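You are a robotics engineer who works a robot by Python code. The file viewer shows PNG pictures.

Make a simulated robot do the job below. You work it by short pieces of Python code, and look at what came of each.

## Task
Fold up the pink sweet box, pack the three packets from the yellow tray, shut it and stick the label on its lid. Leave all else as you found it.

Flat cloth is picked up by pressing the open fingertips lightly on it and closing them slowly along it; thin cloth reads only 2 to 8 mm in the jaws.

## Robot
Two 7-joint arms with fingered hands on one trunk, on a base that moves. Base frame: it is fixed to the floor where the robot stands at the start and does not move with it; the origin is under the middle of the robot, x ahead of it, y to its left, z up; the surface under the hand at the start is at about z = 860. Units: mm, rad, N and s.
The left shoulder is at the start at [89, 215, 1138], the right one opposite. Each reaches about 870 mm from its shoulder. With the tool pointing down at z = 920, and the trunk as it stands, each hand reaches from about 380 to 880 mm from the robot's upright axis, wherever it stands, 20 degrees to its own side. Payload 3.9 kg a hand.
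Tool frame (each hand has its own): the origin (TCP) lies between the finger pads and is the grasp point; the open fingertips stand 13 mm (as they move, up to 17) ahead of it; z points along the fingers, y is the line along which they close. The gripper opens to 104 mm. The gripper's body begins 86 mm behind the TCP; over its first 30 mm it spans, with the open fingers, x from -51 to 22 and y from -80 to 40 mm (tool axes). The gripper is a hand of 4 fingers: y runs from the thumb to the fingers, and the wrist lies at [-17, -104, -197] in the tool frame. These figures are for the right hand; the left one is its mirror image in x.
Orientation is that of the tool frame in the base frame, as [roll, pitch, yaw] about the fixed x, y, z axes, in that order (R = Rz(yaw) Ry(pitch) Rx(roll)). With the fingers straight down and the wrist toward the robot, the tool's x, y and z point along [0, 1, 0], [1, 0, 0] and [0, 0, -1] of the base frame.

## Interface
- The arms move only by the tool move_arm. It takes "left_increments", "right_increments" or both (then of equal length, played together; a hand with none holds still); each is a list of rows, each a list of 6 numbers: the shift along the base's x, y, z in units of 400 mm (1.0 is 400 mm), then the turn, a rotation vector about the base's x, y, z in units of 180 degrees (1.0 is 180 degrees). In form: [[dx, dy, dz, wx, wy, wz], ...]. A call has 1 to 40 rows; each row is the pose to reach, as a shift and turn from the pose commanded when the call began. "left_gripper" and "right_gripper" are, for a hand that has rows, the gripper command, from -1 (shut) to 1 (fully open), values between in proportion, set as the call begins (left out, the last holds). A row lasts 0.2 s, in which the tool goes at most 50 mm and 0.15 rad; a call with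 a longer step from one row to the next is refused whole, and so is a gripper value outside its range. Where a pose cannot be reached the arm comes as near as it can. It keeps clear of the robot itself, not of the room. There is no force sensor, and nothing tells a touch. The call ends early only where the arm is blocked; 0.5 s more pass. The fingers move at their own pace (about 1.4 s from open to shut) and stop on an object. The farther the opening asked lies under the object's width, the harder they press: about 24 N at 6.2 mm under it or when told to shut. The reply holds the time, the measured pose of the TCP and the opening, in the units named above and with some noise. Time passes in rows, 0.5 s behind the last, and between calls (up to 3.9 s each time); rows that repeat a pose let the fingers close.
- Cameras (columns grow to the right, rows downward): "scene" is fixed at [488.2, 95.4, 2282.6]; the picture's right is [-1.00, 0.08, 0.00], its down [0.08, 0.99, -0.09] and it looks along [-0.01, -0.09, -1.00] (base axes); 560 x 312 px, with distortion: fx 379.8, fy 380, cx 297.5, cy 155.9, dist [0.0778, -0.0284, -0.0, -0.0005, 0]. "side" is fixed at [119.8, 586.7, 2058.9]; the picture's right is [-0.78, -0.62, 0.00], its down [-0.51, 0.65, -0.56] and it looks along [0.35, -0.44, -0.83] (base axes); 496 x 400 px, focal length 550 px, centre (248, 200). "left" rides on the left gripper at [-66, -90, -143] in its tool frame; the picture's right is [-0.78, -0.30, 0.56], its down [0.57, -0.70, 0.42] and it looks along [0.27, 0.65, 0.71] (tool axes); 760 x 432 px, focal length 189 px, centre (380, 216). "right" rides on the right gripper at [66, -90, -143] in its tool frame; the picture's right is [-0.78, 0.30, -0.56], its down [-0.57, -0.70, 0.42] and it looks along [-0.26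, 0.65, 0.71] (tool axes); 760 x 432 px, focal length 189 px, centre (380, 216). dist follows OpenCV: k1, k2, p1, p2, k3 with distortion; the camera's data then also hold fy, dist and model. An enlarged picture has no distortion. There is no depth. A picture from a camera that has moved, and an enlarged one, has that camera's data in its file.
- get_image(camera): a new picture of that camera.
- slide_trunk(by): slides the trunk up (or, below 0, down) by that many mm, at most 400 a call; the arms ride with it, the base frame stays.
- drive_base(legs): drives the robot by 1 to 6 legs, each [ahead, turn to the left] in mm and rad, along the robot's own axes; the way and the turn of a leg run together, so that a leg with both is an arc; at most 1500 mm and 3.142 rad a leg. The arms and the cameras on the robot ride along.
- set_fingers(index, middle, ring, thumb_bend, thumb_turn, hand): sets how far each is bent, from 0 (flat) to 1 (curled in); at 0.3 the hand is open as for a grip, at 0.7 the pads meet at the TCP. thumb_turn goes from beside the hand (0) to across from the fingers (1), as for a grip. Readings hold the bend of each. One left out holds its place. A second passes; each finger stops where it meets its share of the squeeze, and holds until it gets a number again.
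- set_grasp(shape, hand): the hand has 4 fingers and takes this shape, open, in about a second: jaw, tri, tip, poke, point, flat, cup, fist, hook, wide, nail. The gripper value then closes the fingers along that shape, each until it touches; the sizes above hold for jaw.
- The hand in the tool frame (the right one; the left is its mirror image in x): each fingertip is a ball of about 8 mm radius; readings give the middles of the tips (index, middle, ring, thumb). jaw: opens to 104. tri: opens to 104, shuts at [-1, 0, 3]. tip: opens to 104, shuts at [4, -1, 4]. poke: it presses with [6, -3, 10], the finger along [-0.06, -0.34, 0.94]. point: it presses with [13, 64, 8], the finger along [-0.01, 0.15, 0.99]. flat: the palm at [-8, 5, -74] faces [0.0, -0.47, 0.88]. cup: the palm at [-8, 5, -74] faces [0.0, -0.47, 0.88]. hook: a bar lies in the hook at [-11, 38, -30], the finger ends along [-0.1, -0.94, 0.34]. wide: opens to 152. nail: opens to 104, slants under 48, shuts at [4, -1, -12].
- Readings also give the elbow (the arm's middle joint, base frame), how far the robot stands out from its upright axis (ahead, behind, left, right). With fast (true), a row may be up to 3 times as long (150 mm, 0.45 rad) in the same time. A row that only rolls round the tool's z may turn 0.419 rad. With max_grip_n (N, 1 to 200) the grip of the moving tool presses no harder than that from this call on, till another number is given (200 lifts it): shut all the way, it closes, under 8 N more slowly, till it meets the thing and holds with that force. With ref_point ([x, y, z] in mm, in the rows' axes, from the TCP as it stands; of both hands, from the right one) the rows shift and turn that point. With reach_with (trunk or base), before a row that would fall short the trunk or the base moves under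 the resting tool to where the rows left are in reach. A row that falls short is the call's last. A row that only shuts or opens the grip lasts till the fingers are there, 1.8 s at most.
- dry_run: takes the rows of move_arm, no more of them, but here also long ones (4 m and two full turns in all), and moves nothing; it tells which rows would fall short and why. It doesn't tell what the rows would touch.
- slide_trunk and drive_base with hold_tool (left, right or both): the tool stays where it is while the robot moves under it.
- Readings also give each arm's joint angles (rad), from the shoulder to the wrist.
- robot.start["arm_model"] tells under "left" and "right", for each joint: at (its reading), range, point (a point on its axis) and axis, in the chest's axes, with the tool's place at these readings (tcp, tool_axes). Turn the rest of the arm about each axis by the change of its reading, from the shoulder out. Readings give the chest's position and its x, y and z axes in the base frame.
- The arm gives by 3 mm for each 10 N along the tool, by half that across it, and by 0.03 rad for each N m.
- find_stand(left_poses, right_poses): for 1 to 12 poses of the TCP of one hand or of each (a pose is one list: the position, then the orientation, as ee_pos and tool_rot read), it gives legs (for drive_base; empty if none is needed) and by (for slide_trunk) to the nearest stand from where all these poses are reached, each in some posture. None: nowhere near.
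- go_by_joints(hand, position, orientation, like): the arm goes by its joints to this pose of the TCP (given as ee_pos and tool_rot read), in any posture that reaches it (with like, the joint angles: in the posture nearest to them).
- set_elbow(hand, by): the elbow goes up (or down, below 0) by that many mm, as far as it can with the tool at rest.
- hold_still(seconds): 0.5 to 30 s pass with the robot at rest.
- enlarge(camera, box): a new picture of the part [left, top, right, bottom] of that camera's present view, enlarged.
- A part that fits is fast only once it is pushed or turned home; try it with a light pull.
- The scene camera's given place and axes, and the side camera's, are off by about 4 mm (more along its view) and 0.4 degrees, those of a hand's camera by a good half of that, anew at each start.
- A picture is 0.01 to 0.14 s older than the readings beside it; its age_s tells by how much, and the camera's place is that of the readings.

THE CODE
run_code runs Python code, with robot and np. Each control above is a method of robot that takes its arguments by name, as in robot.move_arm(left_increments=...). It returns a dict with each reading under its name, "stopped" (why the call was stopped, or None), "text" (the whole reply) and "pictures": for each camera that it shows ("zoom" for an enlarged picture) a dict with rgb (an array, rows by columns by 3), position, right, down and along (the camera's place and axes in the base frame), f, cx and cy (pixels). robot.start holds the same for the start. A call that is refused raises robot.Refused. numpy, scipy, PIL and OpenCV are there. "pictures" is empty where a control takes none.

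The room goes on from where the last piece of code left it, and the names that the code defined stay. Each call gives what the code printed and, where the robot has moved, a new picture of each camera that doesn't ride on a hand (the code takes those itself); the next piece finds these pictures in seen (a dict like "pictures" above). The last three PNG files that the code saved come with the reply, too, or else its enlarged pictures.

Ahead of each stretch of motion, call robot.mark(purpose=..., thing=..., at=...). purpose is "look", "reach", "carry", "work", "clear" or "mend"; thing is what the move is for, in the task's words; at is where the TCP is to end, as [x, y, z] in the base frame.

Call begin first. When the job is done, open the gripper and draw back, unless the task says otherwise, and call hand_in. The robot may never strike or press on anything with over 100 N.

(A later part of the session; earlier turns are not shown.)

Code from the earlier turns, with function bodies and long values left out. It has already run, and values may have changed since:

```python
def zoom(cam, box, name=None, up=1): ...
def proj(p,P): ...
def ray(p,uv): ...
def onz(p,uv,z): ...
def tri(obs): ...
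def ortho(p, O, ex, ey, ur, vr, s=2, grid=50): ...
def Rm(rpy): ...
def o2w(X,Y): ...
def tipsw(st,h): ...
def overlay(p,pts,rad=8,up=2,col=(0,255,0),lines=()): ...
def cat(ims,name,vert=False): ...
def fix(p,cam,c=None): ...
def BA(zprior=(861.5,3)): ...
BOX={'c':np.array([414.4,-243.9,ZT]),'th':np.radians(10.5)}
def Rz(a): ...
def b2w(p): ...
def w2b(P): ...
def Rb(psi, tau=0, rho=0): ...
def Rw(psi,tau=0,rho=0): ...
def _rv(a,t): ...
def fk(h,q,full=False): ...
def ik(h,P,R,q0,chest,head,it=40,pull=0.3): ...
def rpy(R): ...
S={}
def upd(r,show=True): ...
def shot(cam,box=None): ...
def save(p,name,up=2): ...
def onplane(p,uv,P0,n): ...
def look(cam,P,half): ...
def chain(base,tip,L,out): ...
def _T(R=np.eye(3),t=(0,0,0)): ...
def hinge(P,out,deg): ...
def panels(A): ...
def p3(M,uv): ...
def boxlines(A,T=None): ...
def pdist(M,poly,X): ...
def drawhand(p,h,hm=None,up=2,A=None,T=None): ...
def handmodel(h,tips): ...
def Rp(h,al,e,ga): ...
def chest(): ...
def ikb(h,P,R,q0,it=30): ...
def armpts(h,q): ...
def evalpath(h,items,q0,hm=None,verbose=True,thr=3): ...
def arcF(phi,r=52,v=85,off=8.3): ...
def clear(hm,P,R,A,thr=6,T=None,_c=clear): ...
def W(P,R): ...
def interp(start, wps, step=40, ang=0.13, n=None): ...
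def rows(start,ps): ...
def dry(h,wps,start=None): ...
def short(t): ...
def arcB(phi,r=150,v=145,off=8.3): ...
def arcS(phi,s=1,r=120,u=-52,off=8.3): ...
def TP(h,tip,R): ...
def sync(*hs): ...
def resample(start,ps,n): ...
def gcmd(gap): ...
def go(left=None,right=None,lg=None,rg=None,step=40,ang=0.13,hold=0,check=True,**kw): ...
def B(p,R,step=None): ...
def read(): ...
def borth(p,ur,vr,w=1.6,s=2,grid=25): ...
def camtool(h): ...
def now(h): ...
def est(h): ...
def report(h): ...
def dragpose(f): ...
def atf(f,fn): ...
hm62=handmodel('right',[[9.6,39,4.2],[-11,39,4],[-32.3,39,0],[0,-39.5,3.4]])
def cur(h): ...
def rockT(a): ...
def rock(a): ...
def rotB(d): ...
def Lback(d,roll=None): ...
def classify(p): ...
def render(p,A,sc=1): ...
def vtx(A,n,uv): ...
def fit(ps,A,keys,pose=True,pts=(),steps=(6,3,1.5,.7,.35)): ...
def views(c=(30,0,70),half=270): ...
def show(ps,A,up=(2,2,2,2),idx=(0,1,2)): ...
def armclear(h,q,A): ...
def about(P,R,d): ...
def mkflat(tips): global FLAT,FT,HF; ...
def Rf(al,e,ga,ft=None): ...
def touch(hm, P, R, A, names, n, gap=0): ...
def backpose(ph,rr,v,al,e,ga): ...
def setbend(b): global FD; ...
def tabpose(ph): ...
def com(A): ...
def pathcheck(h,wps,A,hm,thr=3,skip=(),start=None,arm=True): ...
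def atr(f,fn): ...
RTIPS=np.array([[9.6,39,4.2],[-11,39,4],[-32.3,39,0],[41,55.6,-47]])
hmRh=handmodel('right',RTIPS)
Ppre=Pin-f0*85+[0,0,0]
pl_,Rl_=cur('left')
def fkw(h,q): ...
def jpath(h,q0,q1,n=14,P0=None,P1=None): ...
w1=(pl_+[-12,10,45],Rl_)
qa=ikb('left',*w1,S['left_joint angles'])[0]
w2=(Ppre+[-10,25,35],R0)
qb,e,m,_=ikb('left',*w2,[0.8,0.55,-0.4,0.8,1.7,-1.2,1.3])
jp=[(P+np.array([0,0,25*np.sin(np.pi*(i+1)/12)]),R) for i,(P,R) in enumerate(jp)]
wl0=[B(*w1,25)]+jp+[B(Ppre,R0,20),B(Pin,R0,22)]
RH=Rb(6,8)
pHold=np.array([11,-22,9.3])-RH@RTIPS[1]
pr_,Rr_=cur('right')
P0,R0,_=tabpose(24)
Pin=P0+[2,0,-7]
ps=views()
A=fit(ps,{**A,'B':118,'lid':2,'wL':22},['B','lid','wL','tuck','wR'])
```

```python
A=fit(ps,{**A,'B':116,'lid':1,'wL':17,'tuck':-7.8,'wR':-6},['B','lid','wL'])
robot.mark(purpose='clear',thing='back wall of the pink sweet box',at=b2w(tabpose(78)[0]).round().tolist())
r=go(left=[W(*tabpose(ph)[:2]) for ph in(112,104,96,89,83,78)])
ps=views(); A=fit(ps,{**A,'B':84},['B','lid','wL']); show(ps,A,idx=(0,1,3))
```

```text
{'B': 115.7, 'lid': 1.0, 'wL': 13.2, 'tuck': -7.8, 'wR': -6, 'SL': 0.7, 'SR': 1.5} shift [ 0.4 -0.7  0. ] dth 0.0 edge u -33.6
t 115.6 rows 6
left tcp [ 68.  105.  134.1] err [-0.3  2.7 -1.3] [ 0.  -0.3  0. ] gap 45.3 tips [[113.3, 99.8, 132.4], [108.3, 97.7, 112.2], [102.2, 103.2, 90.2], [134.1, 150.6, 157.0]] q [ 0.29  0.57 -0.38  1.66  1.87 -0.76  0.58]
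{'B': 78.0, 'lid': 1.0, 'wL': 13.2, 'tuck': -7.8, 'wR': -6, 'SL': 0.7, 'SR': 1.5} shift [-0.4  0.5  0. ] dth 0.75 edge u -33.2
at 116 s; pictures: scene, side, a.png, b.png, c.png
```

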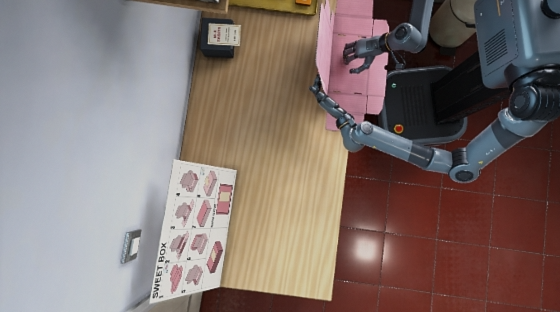

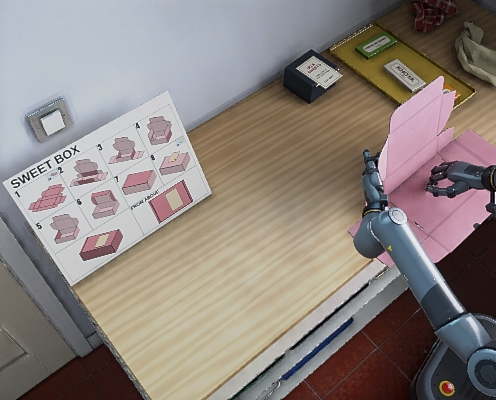

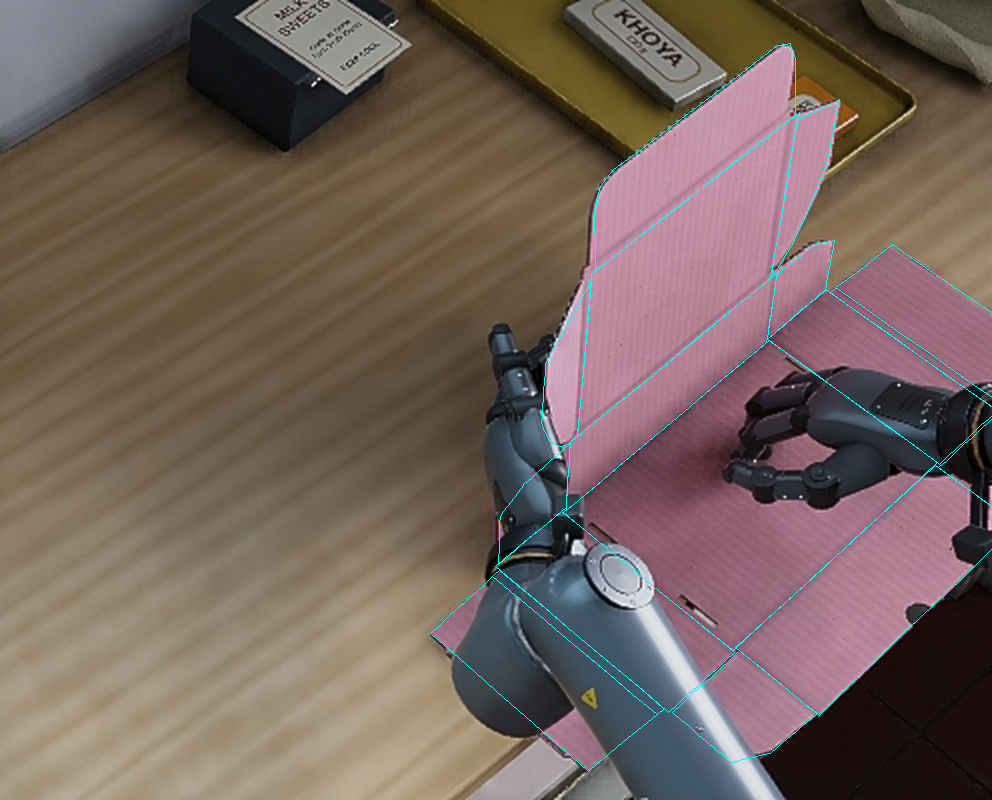

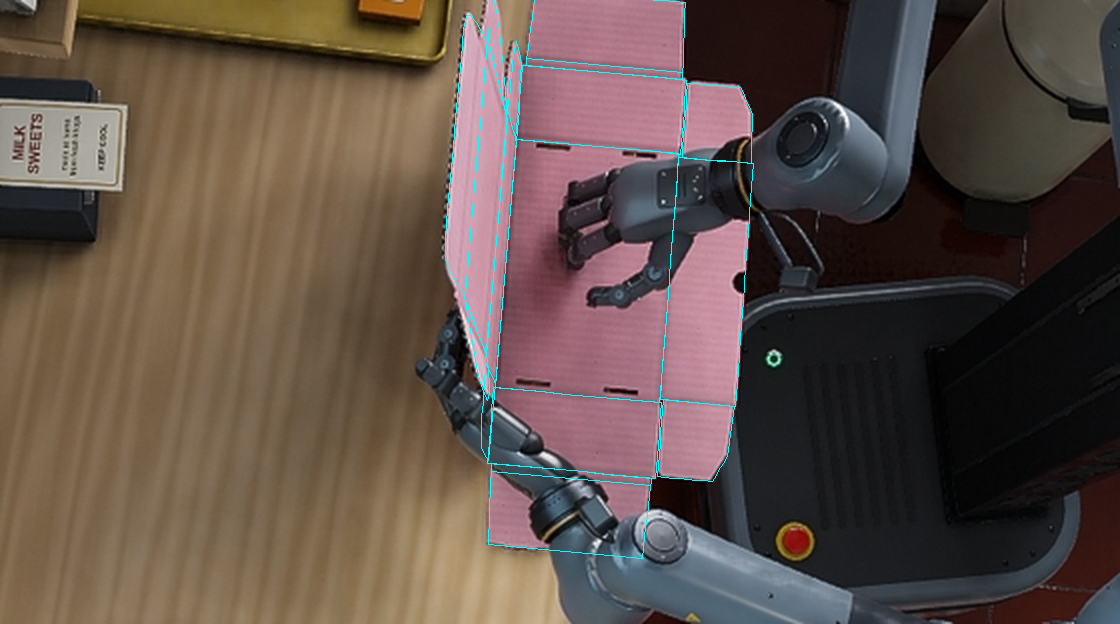

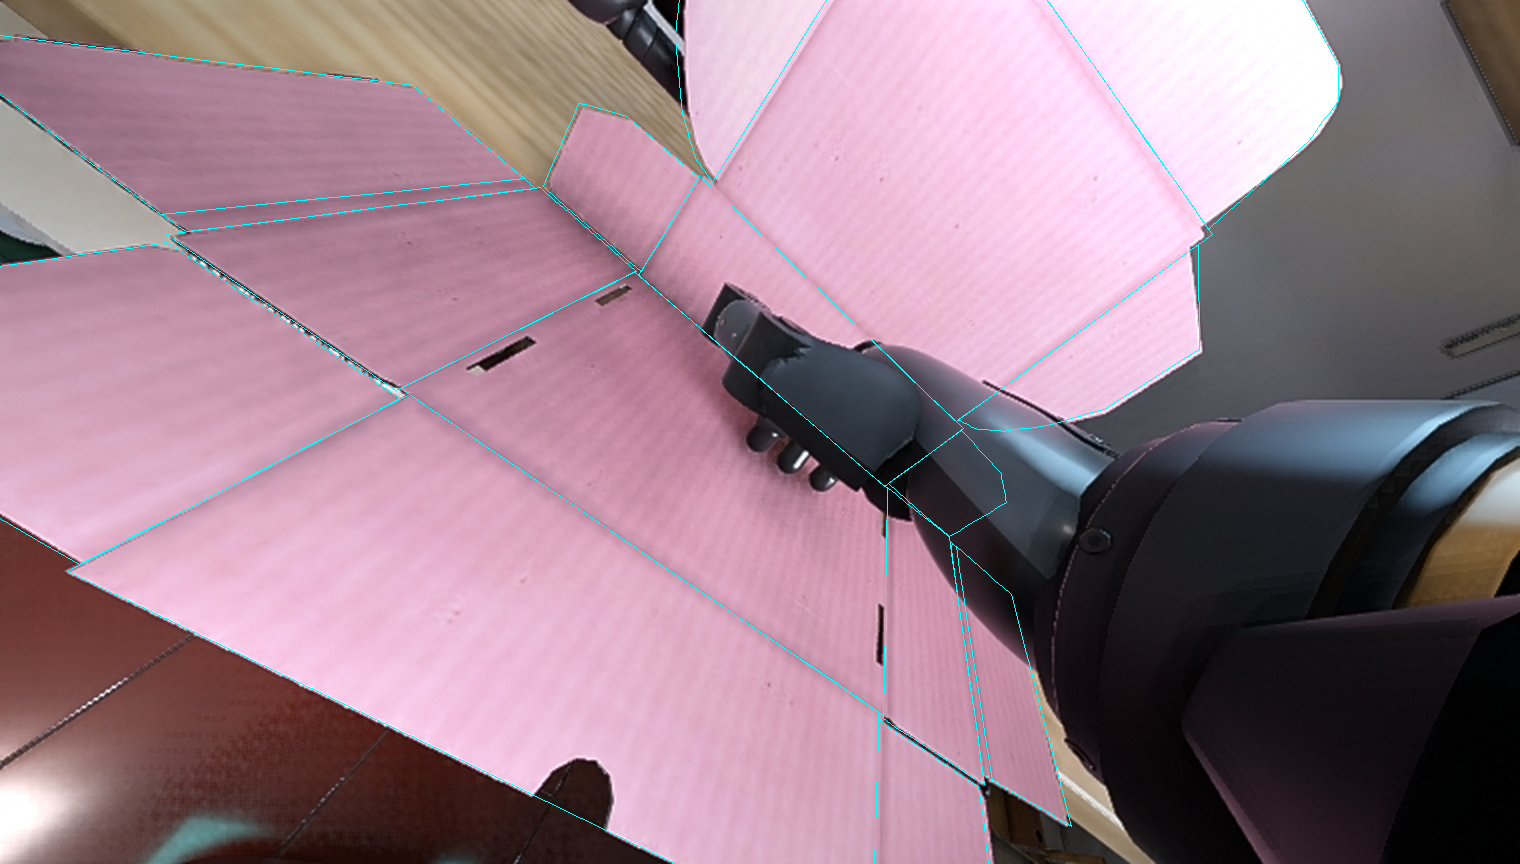

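```python
T=tipsw(S,'left'); overlay(look('scene',T[2],60),[],lines=boxlines(A)).save('a.png'); overlay(look('left',T[2],40),[],lines=boxlines(A)).save('b.png')
print(clear(HF['left'],w2b(est('left')),Rz(-BOX['th'])@Rm(S['left_tool_rot']),A,8))
```

```text
{'index3-lid': 5.6, 'middle3-lid': 4.3, 'ring3-lid': 2.3, 'index3-wL': 7.1, 'middle3-wL': 6.2, 'ring3-wL': 3.6, 'th1-wL': -3.1, 'th2-wL': -3.1}
at 116 s; pictures: a.png, b.png
```

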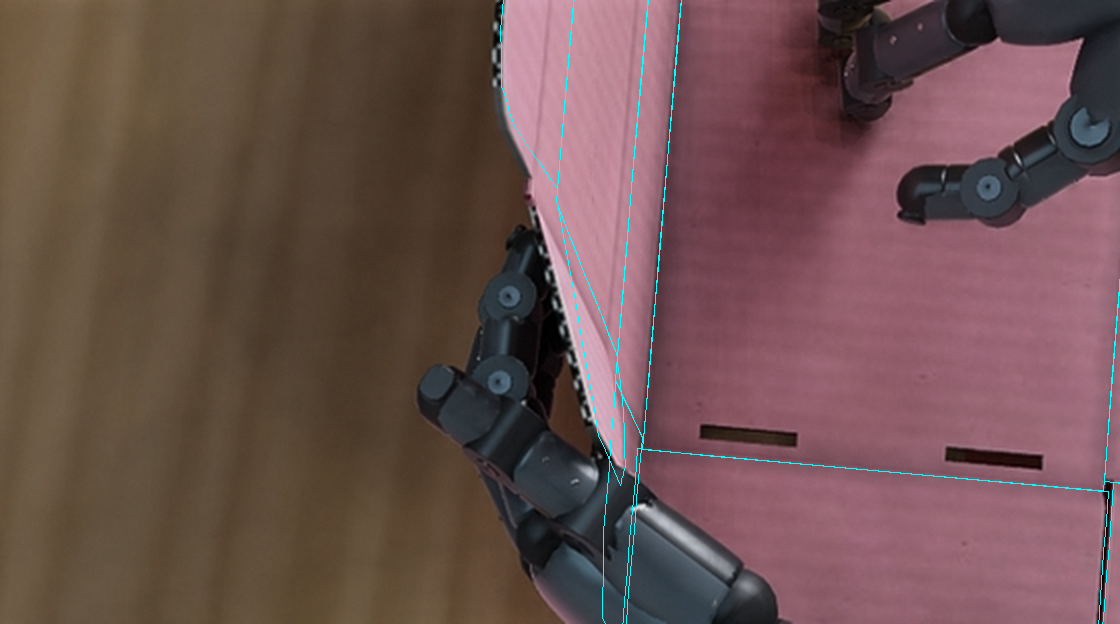

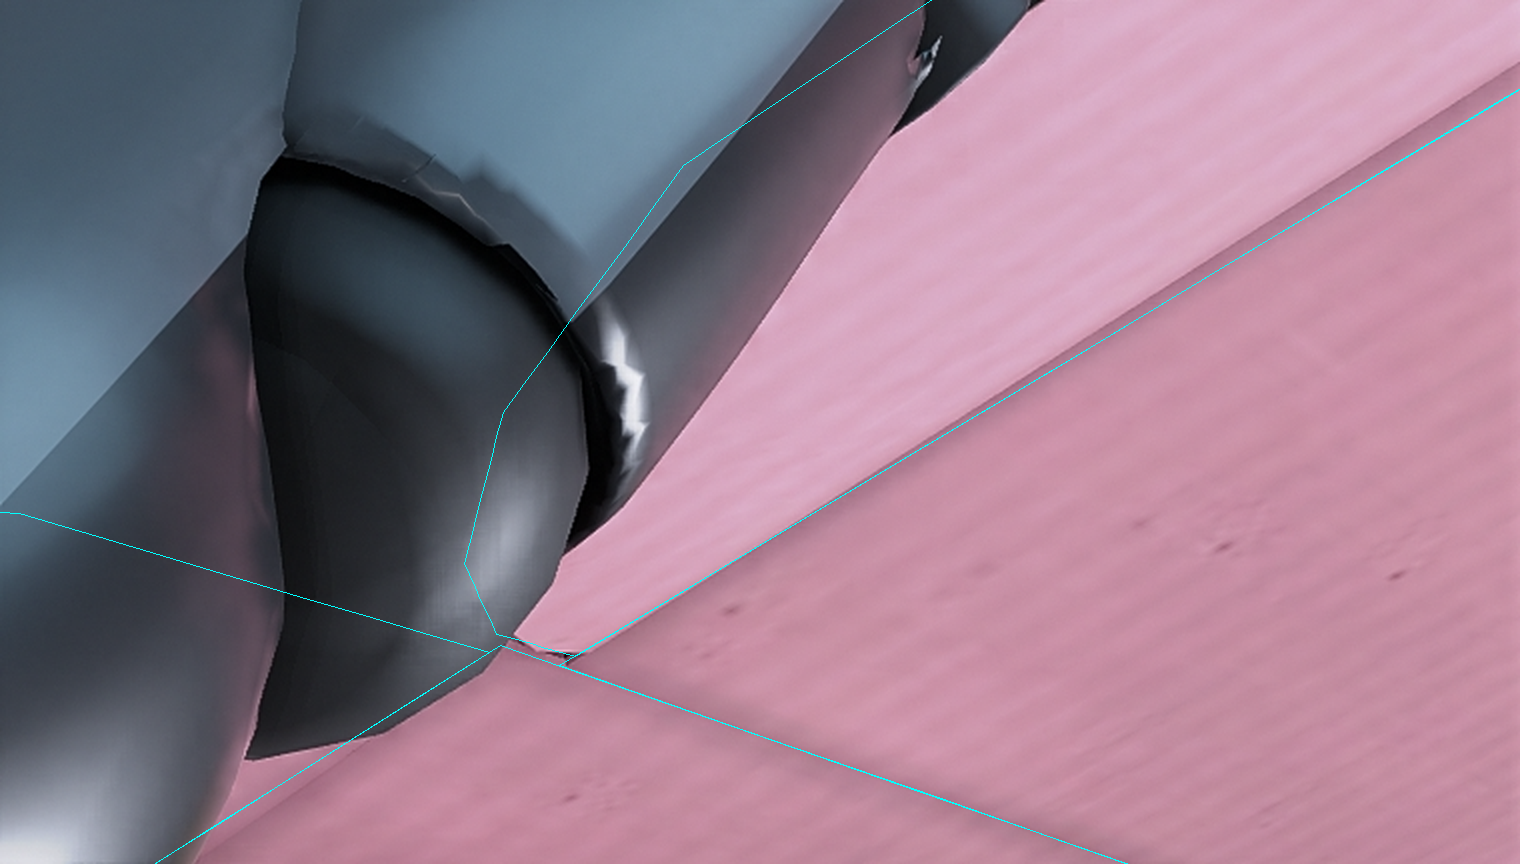

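```python
r=go(left=[W(*tabpose(ph)[:2]) for ph in(72,66,61)])
ps=views(); A=fit(ps,{**A,'B':70,'lid':0,'tuck':0,'wR':0},['B','lid','wL','tuck','wR']); show(ps,A,idx=(0,1,3))
print(clear(HF['left'],w2b(est('left')),Rz(-BOX['th'])@Rm(S['left_tool_rot']),A,12))
```

```text
t 116.7 rows 3
left tcp [109.4 103.  137.6] err [-0.   1.  -0.1] [-0.1  0.   0. ] gap 45.3 tips [[153.0, 100.4, 124.6], [142.7, 98.2, 106.4], [131.4, 100.5, 85.9], [175.7, 153.6, 141.2]] q [ 0.42  0.62 -0.5   1.61  1.78 -0.68  0.97]
{'B': 64.0, 'lid': -5.7, 'wL': 20.4, 'tuck': 8.3, 'wR': 0.1, 'SL': 0.7, 'SR': 1.5} shift [-0.2 -0.8  0. ] dth 0.0 edge u -33.0
{'index2-lid': 9.3, 'index3-lid': 0.9, 'middle2-lid': 10.3, 'middle3-lid': 1.8, 'ring2-lid': 10.0, 'ring3-lid': 2.1, 'index2-wL': 7.2, 'index3-wL': 1.6, 'middle2-wL': 9.5, 'middle3-wL': 3.2, 'ring2-wL': 9.0, 'ring3-wL': 3.2, 'th1-wL': 1.8, 'th2-wL': 0.2, 'th3-wL': 10.5}
at 117 s; pictures: scene, side, a.png, b.png, c.png
```

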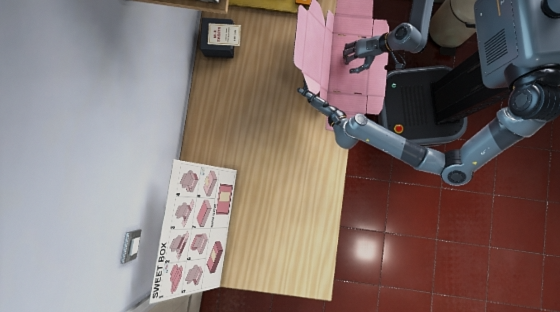

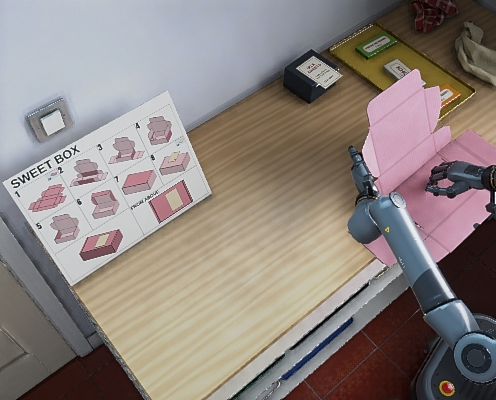

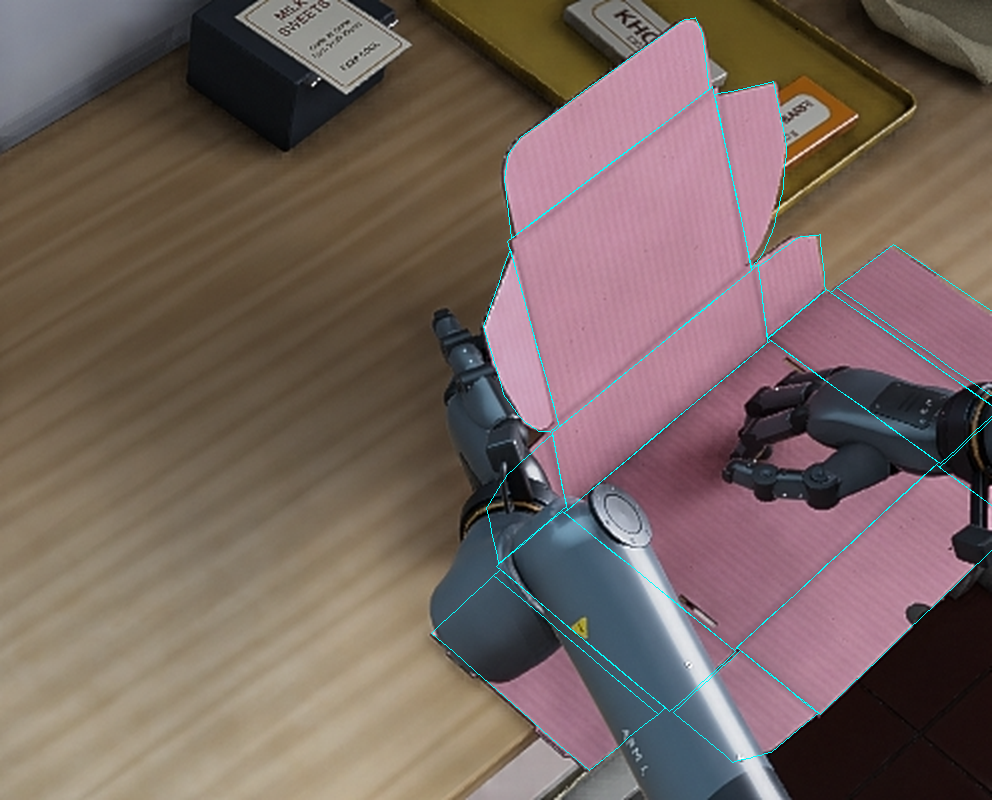

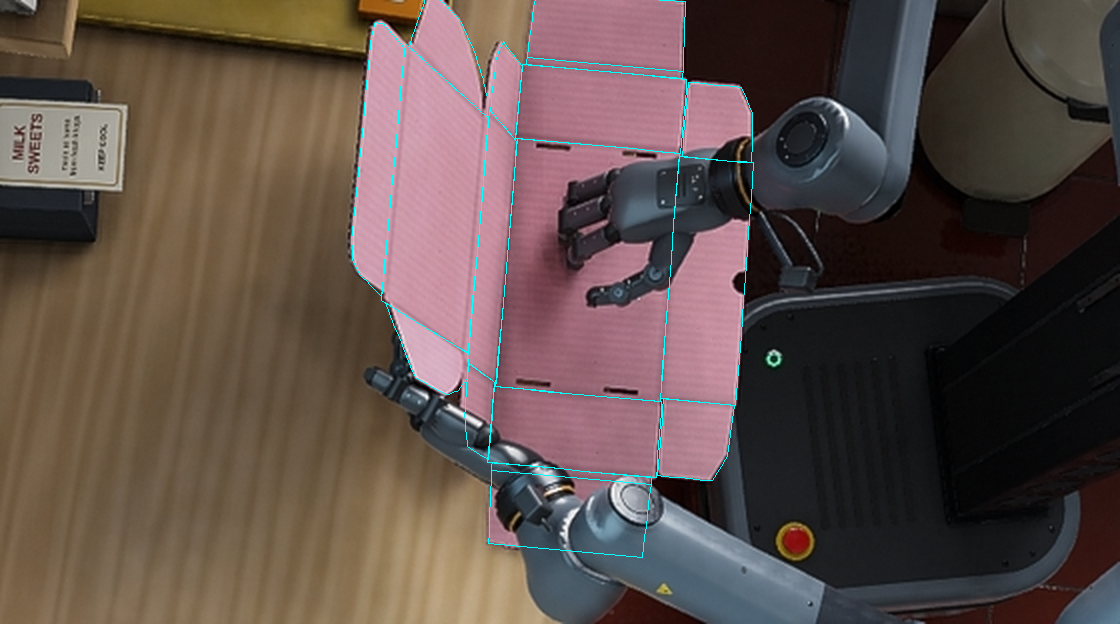

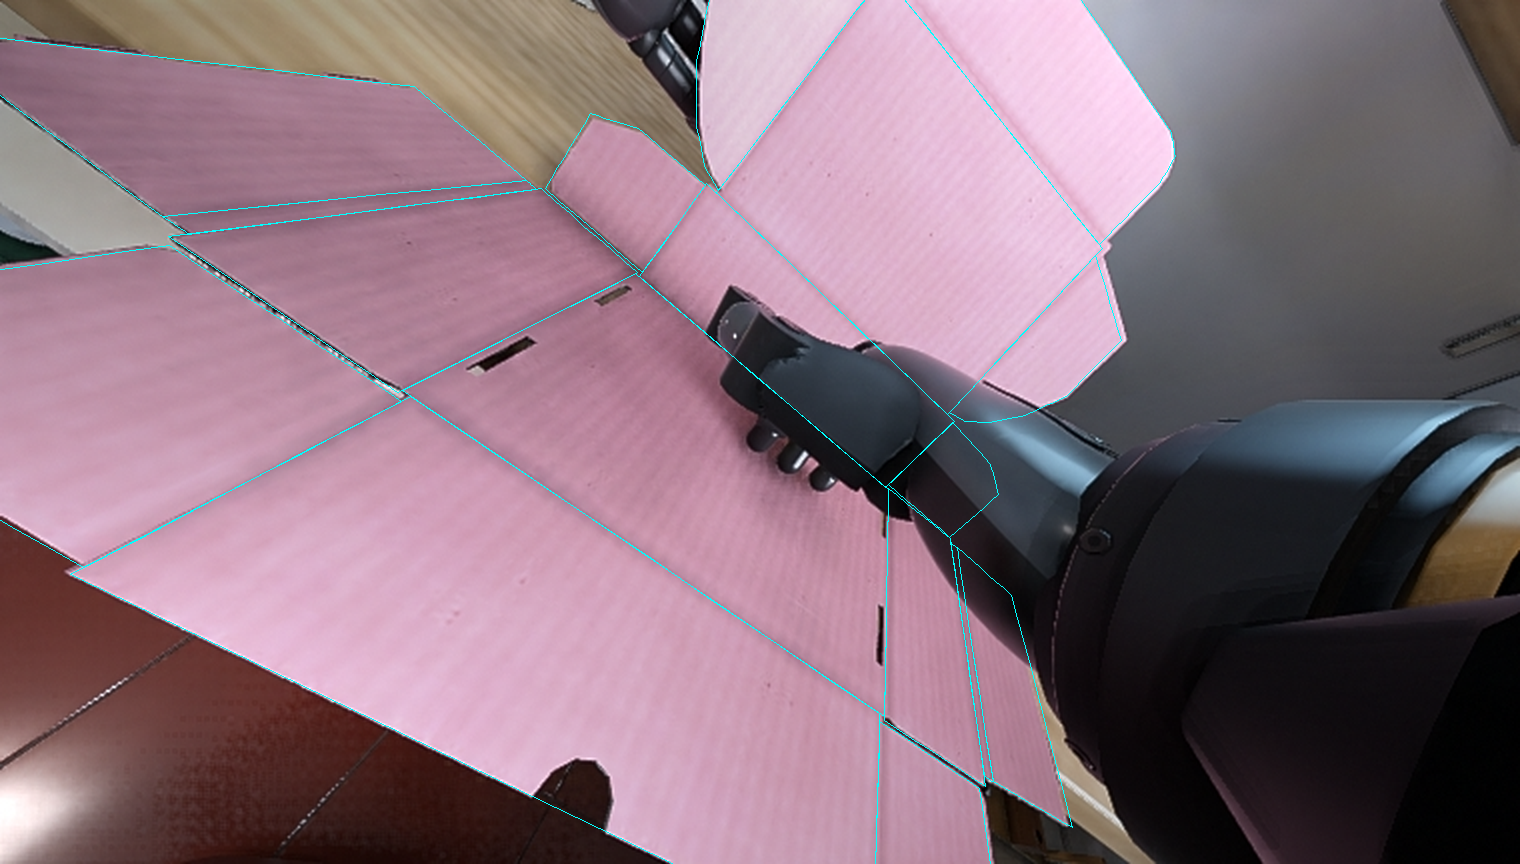

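```python
print(com({'B':168})[0],com({'B':60})[0])
Rr2=Rb(0,-3); pS_=np.array([-22,-206,8.3])
for ph in(130,150,168): print({k:v for k,v in clear(hm62,pS_+[0,0,7],Rr2,{'B':ph},8).items() if not k.endswith(('SR','stR','IR','table','eFR'))})
tab=[(24,116,93,-68,5,25),(35,114,95,-72,3,34),(55,106,97,-78,0,54),(75,95,97,-83,0,72),(98,86,95,-85,2,87),(115,80,92,-85,6,95),(135,76,88,-83,12,101),(152,74,85,-80,20,107),(170,74,83,-78,28,112)]
for ph in(135,152,170): P,R,A_=tabpose(ph); print(ph,clear(HF['left'],P,R,{'B':ph,'wL':15},6))
print(short(dry('left',[W(*tabpose(ph)[:2]) for ph in(75,98,120,140,155,170)])))
pr_,Rr_=cur('right')
robot.mark(purpose='reach',thing='pink sweet box: hold it by the side panel',at=b2w(pS_).round().tolist())
r=go(right=[B(pr_+[0,0,10],Rr_,6),B(pr_+[0,-12,30],Rr_,22),B(pS_+[0,40,34],Rr2,22),B(pS_+[0,0,22],Rr2,18),B(pS_+[0,0,9],Rr2,7),B(pS_,Rr2,3)],rg=62)
ps=views(); A=fit(ps,{**A,'B':60,'lid':0,'tuck':0,'wR':0},['B','wL']); show(ps,A,idx=(0,1,3))
```

```text
[-35.75  -0.    12.53] [46.24 -0.   49.03]
{}
{'index2-eBR': 4.2, 'index3-eBR': 6.1}
{'index3-eBR': 6.7}
135 {'ring3-B': 3.6, 'ring2-lid': 5.7, 'ring3-lid': -0.0, 'ring2-wL': 5.7, 'ring3-wL': 5.9, 'th1-wL': -5.2}
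152 {'ring3-B': 2.2, 'ring3-lid': -0.0}
170 {'ring3-B': 2.2, 'ring3-lid': -0.0}
every row is in reach
t 120.9 rows 19
right tcp [ -21.4 -206.7   14.7] err [ 0.6 -0.7  6.4] [ 0.1 -0.8 -0.1] gap 61.5 tips [[17.3, -196.6, 9.0], [16.1, -217.2, 10.2], [17.4, -239.8, 12.0], [-61.6, -206.6, 13.9]] q [-0.04  1.29 -0.77  2.32  0.14 -1.08  1.44]
{'B': 58.1, 'lid': 0, 'wL': 18.5, 'tuck': 0, 'wR': 0, 'SL': 0.7, 'SR': 1.5} shift [-6.  -0.6  0. ] dth 1.7 edge u -27.0
at 121 s; pictures: scene, side, a.png, b.png, c.png
```

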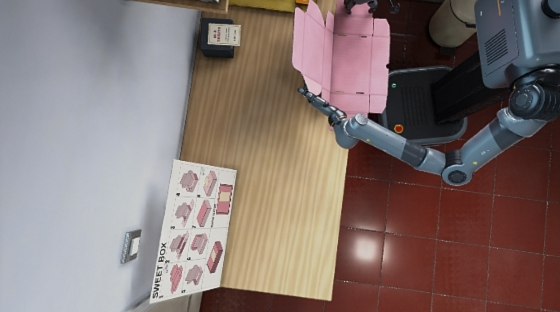

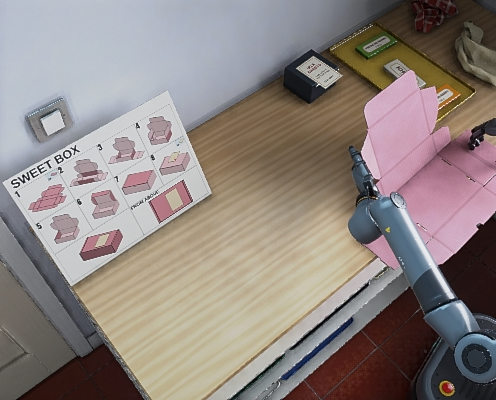

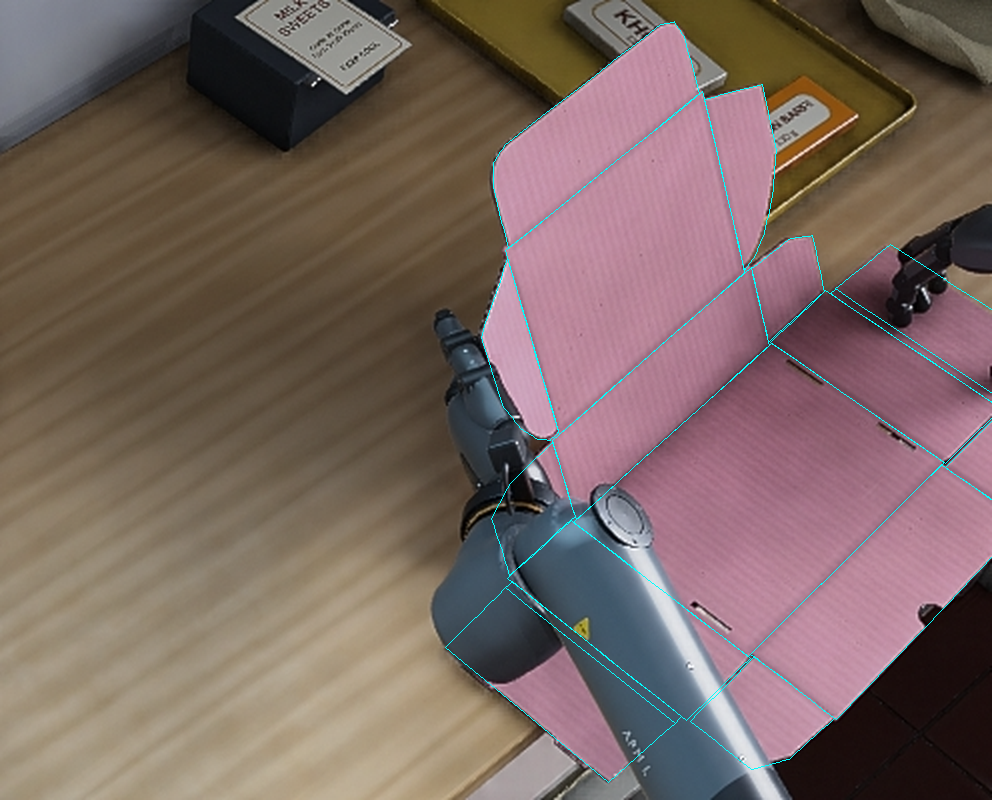

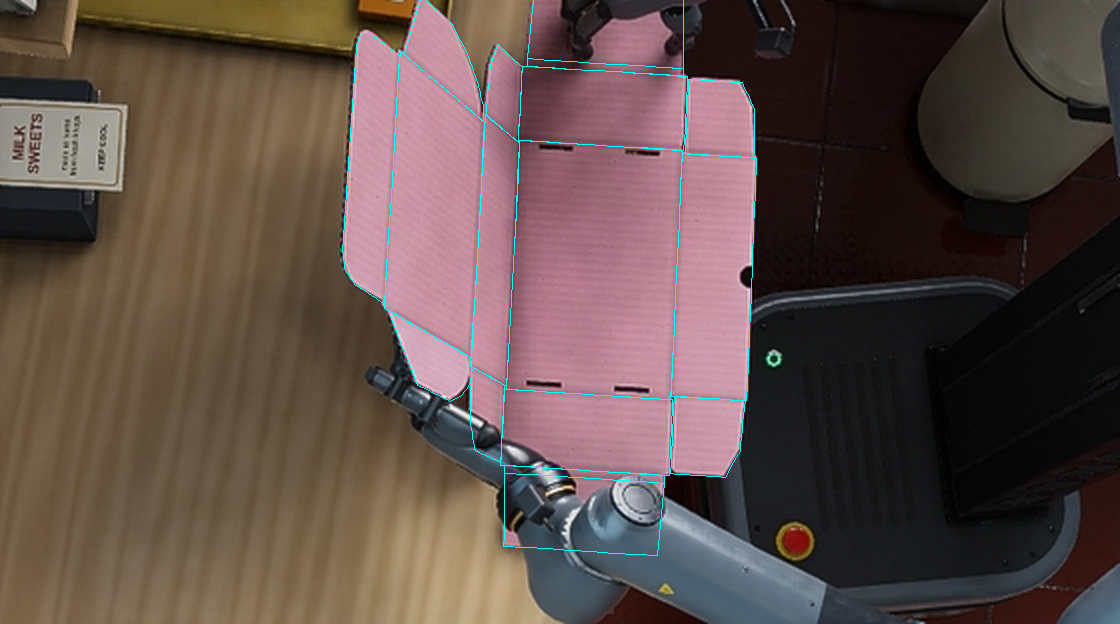

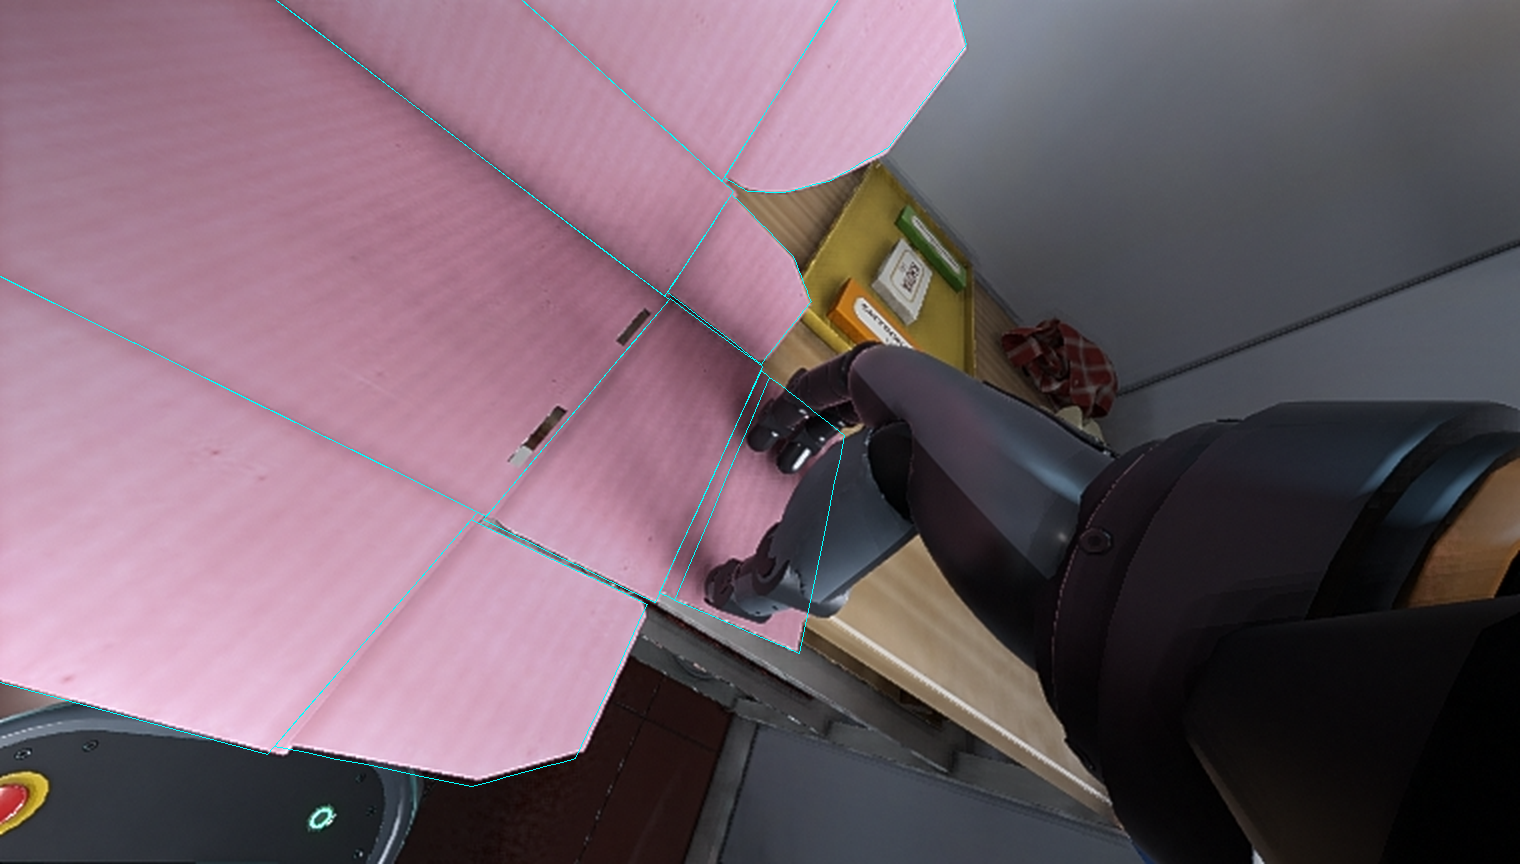

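```python
ps=views()
show(ps,A)
p=shot('side'); save(p,'side_full.png',2)
```

```text
at 121 s; pictures: b.png, c.png, side_full.png
```

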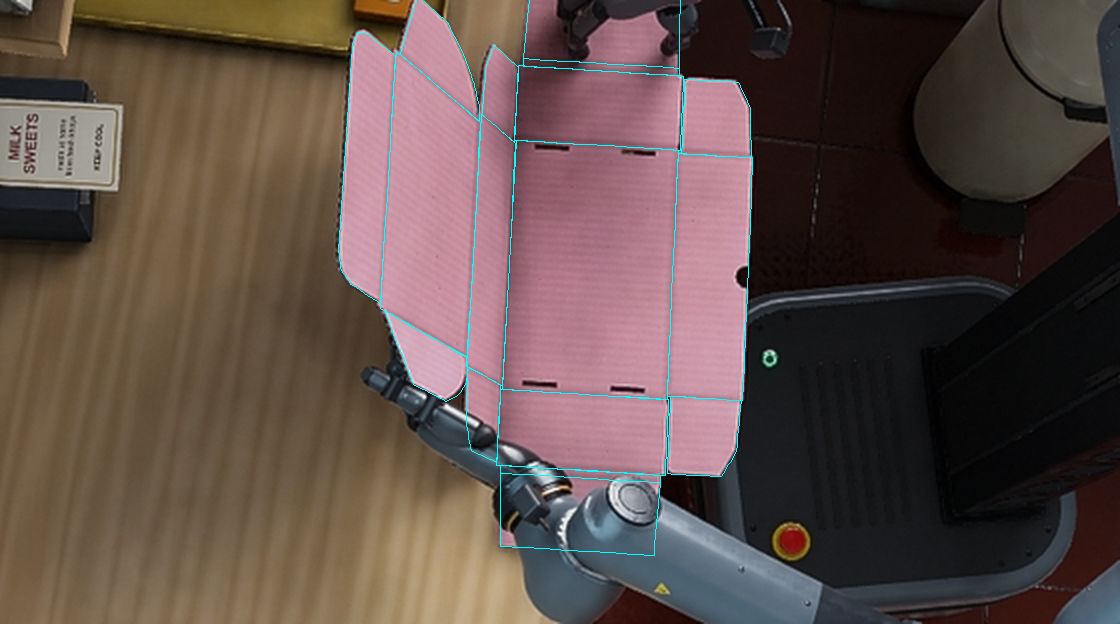

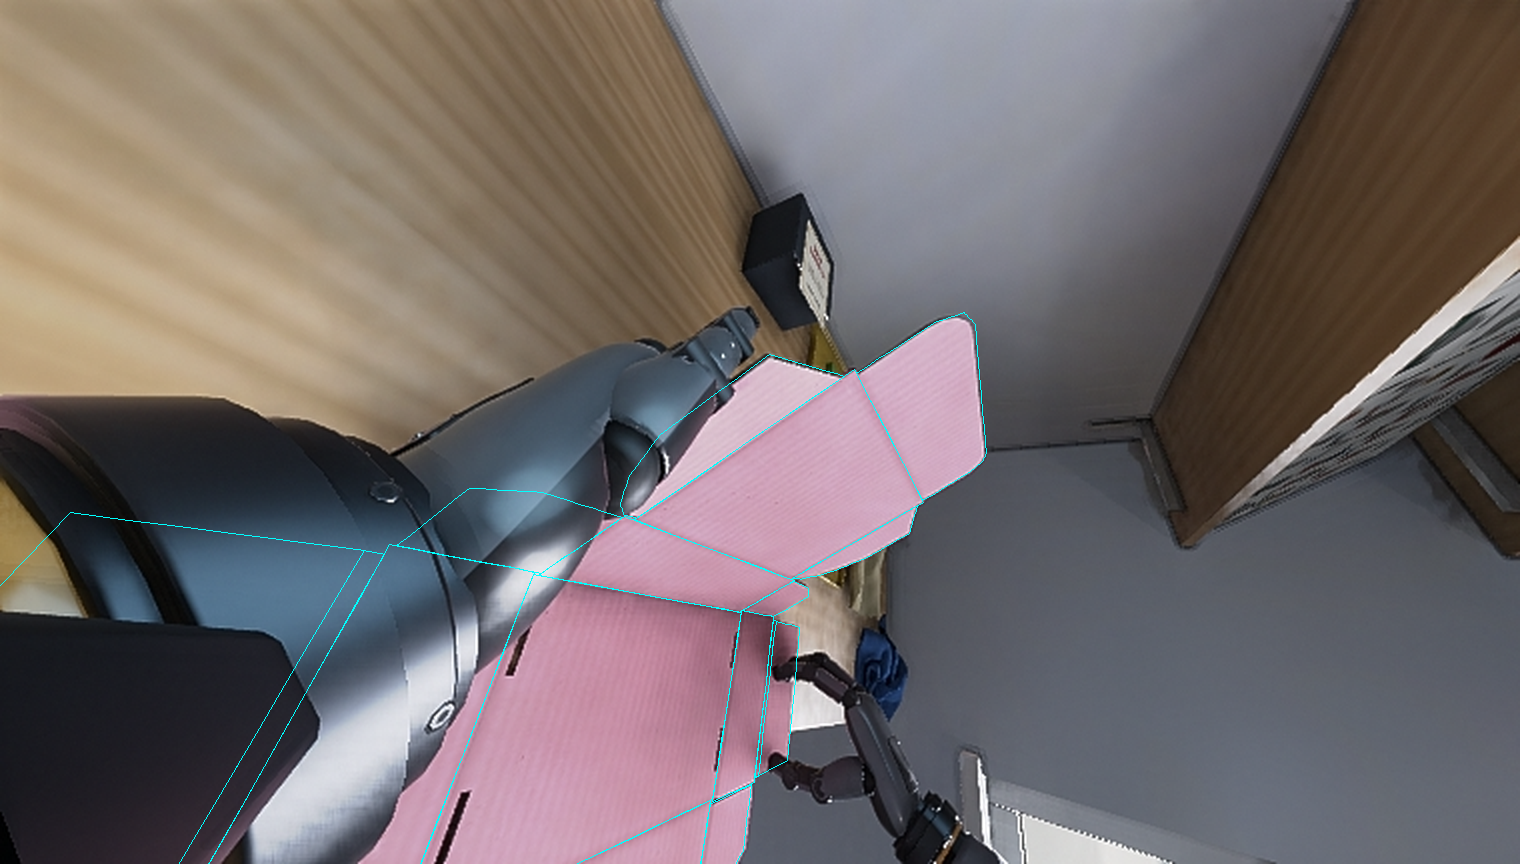

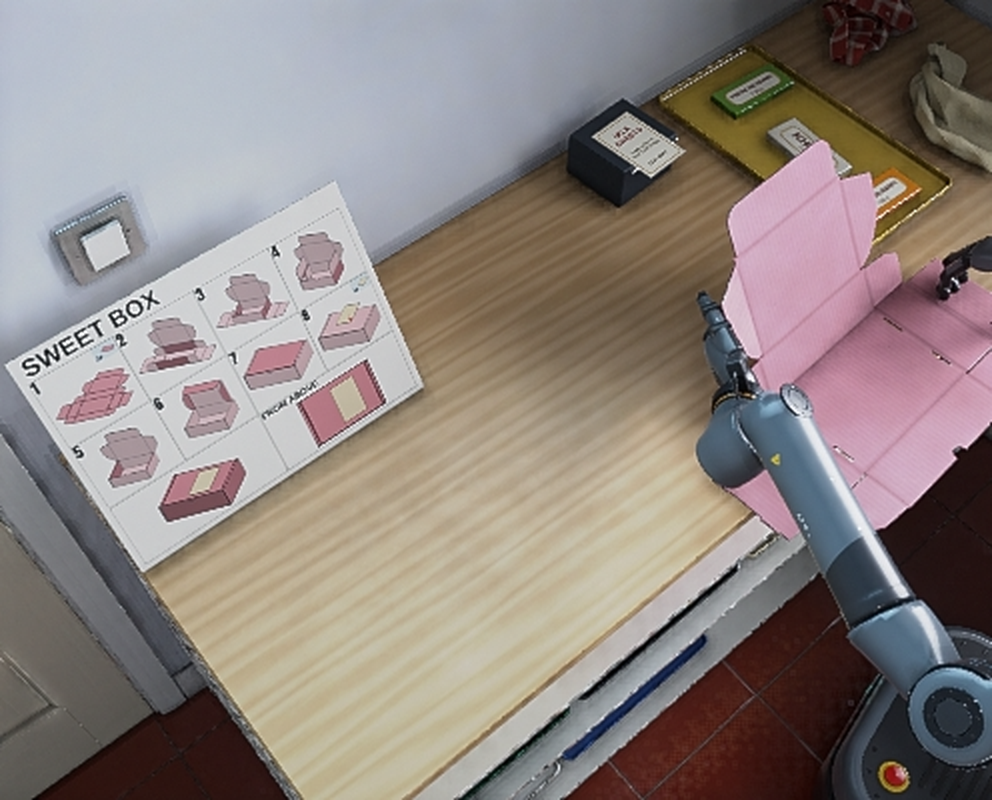

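```python
wp=[W(*tabpose(ph)[:2]) for ph in (75,87,98,107,116,126,135,144)]
robot.mark(purpose='work',thing='back wall of the sweet box',at=wp[-1][0].tolist())
go(left=wp,step=25)
ps=views((0,0,70),290); A['B']=144; A=fit(ps,A,['B','lid','wL','wR']); show(ps,A,idx=(0,1,3))
```

```text
t 123.9 rows 10
left tcp [-34.1  82.9  75.1] err [-2.1  2.1 -0.3] [-0.2  0.2 -0.1] gap 45.4 tips [[7.2, 73.1, 91.9], [11.5, 79.1, 72.3], [16.5, 89.3, 52.8], [12.8, 111.0, 138.3]] q [-0.09  0.58 -0.38  1.99  1.73 -0.64 -0.02]
{'B': 227.7, 'lid': -12.0, 'wL': 21.5, 'tuck': 0, 'wR': -9.5, 'SL': 0.7, 'SR': 1.5} shift [-41.9  -6.6   0. ] dth 11.25 edge u 14.4
at 124 s; pictures: scene, side, a.png, b.png, c.png
```

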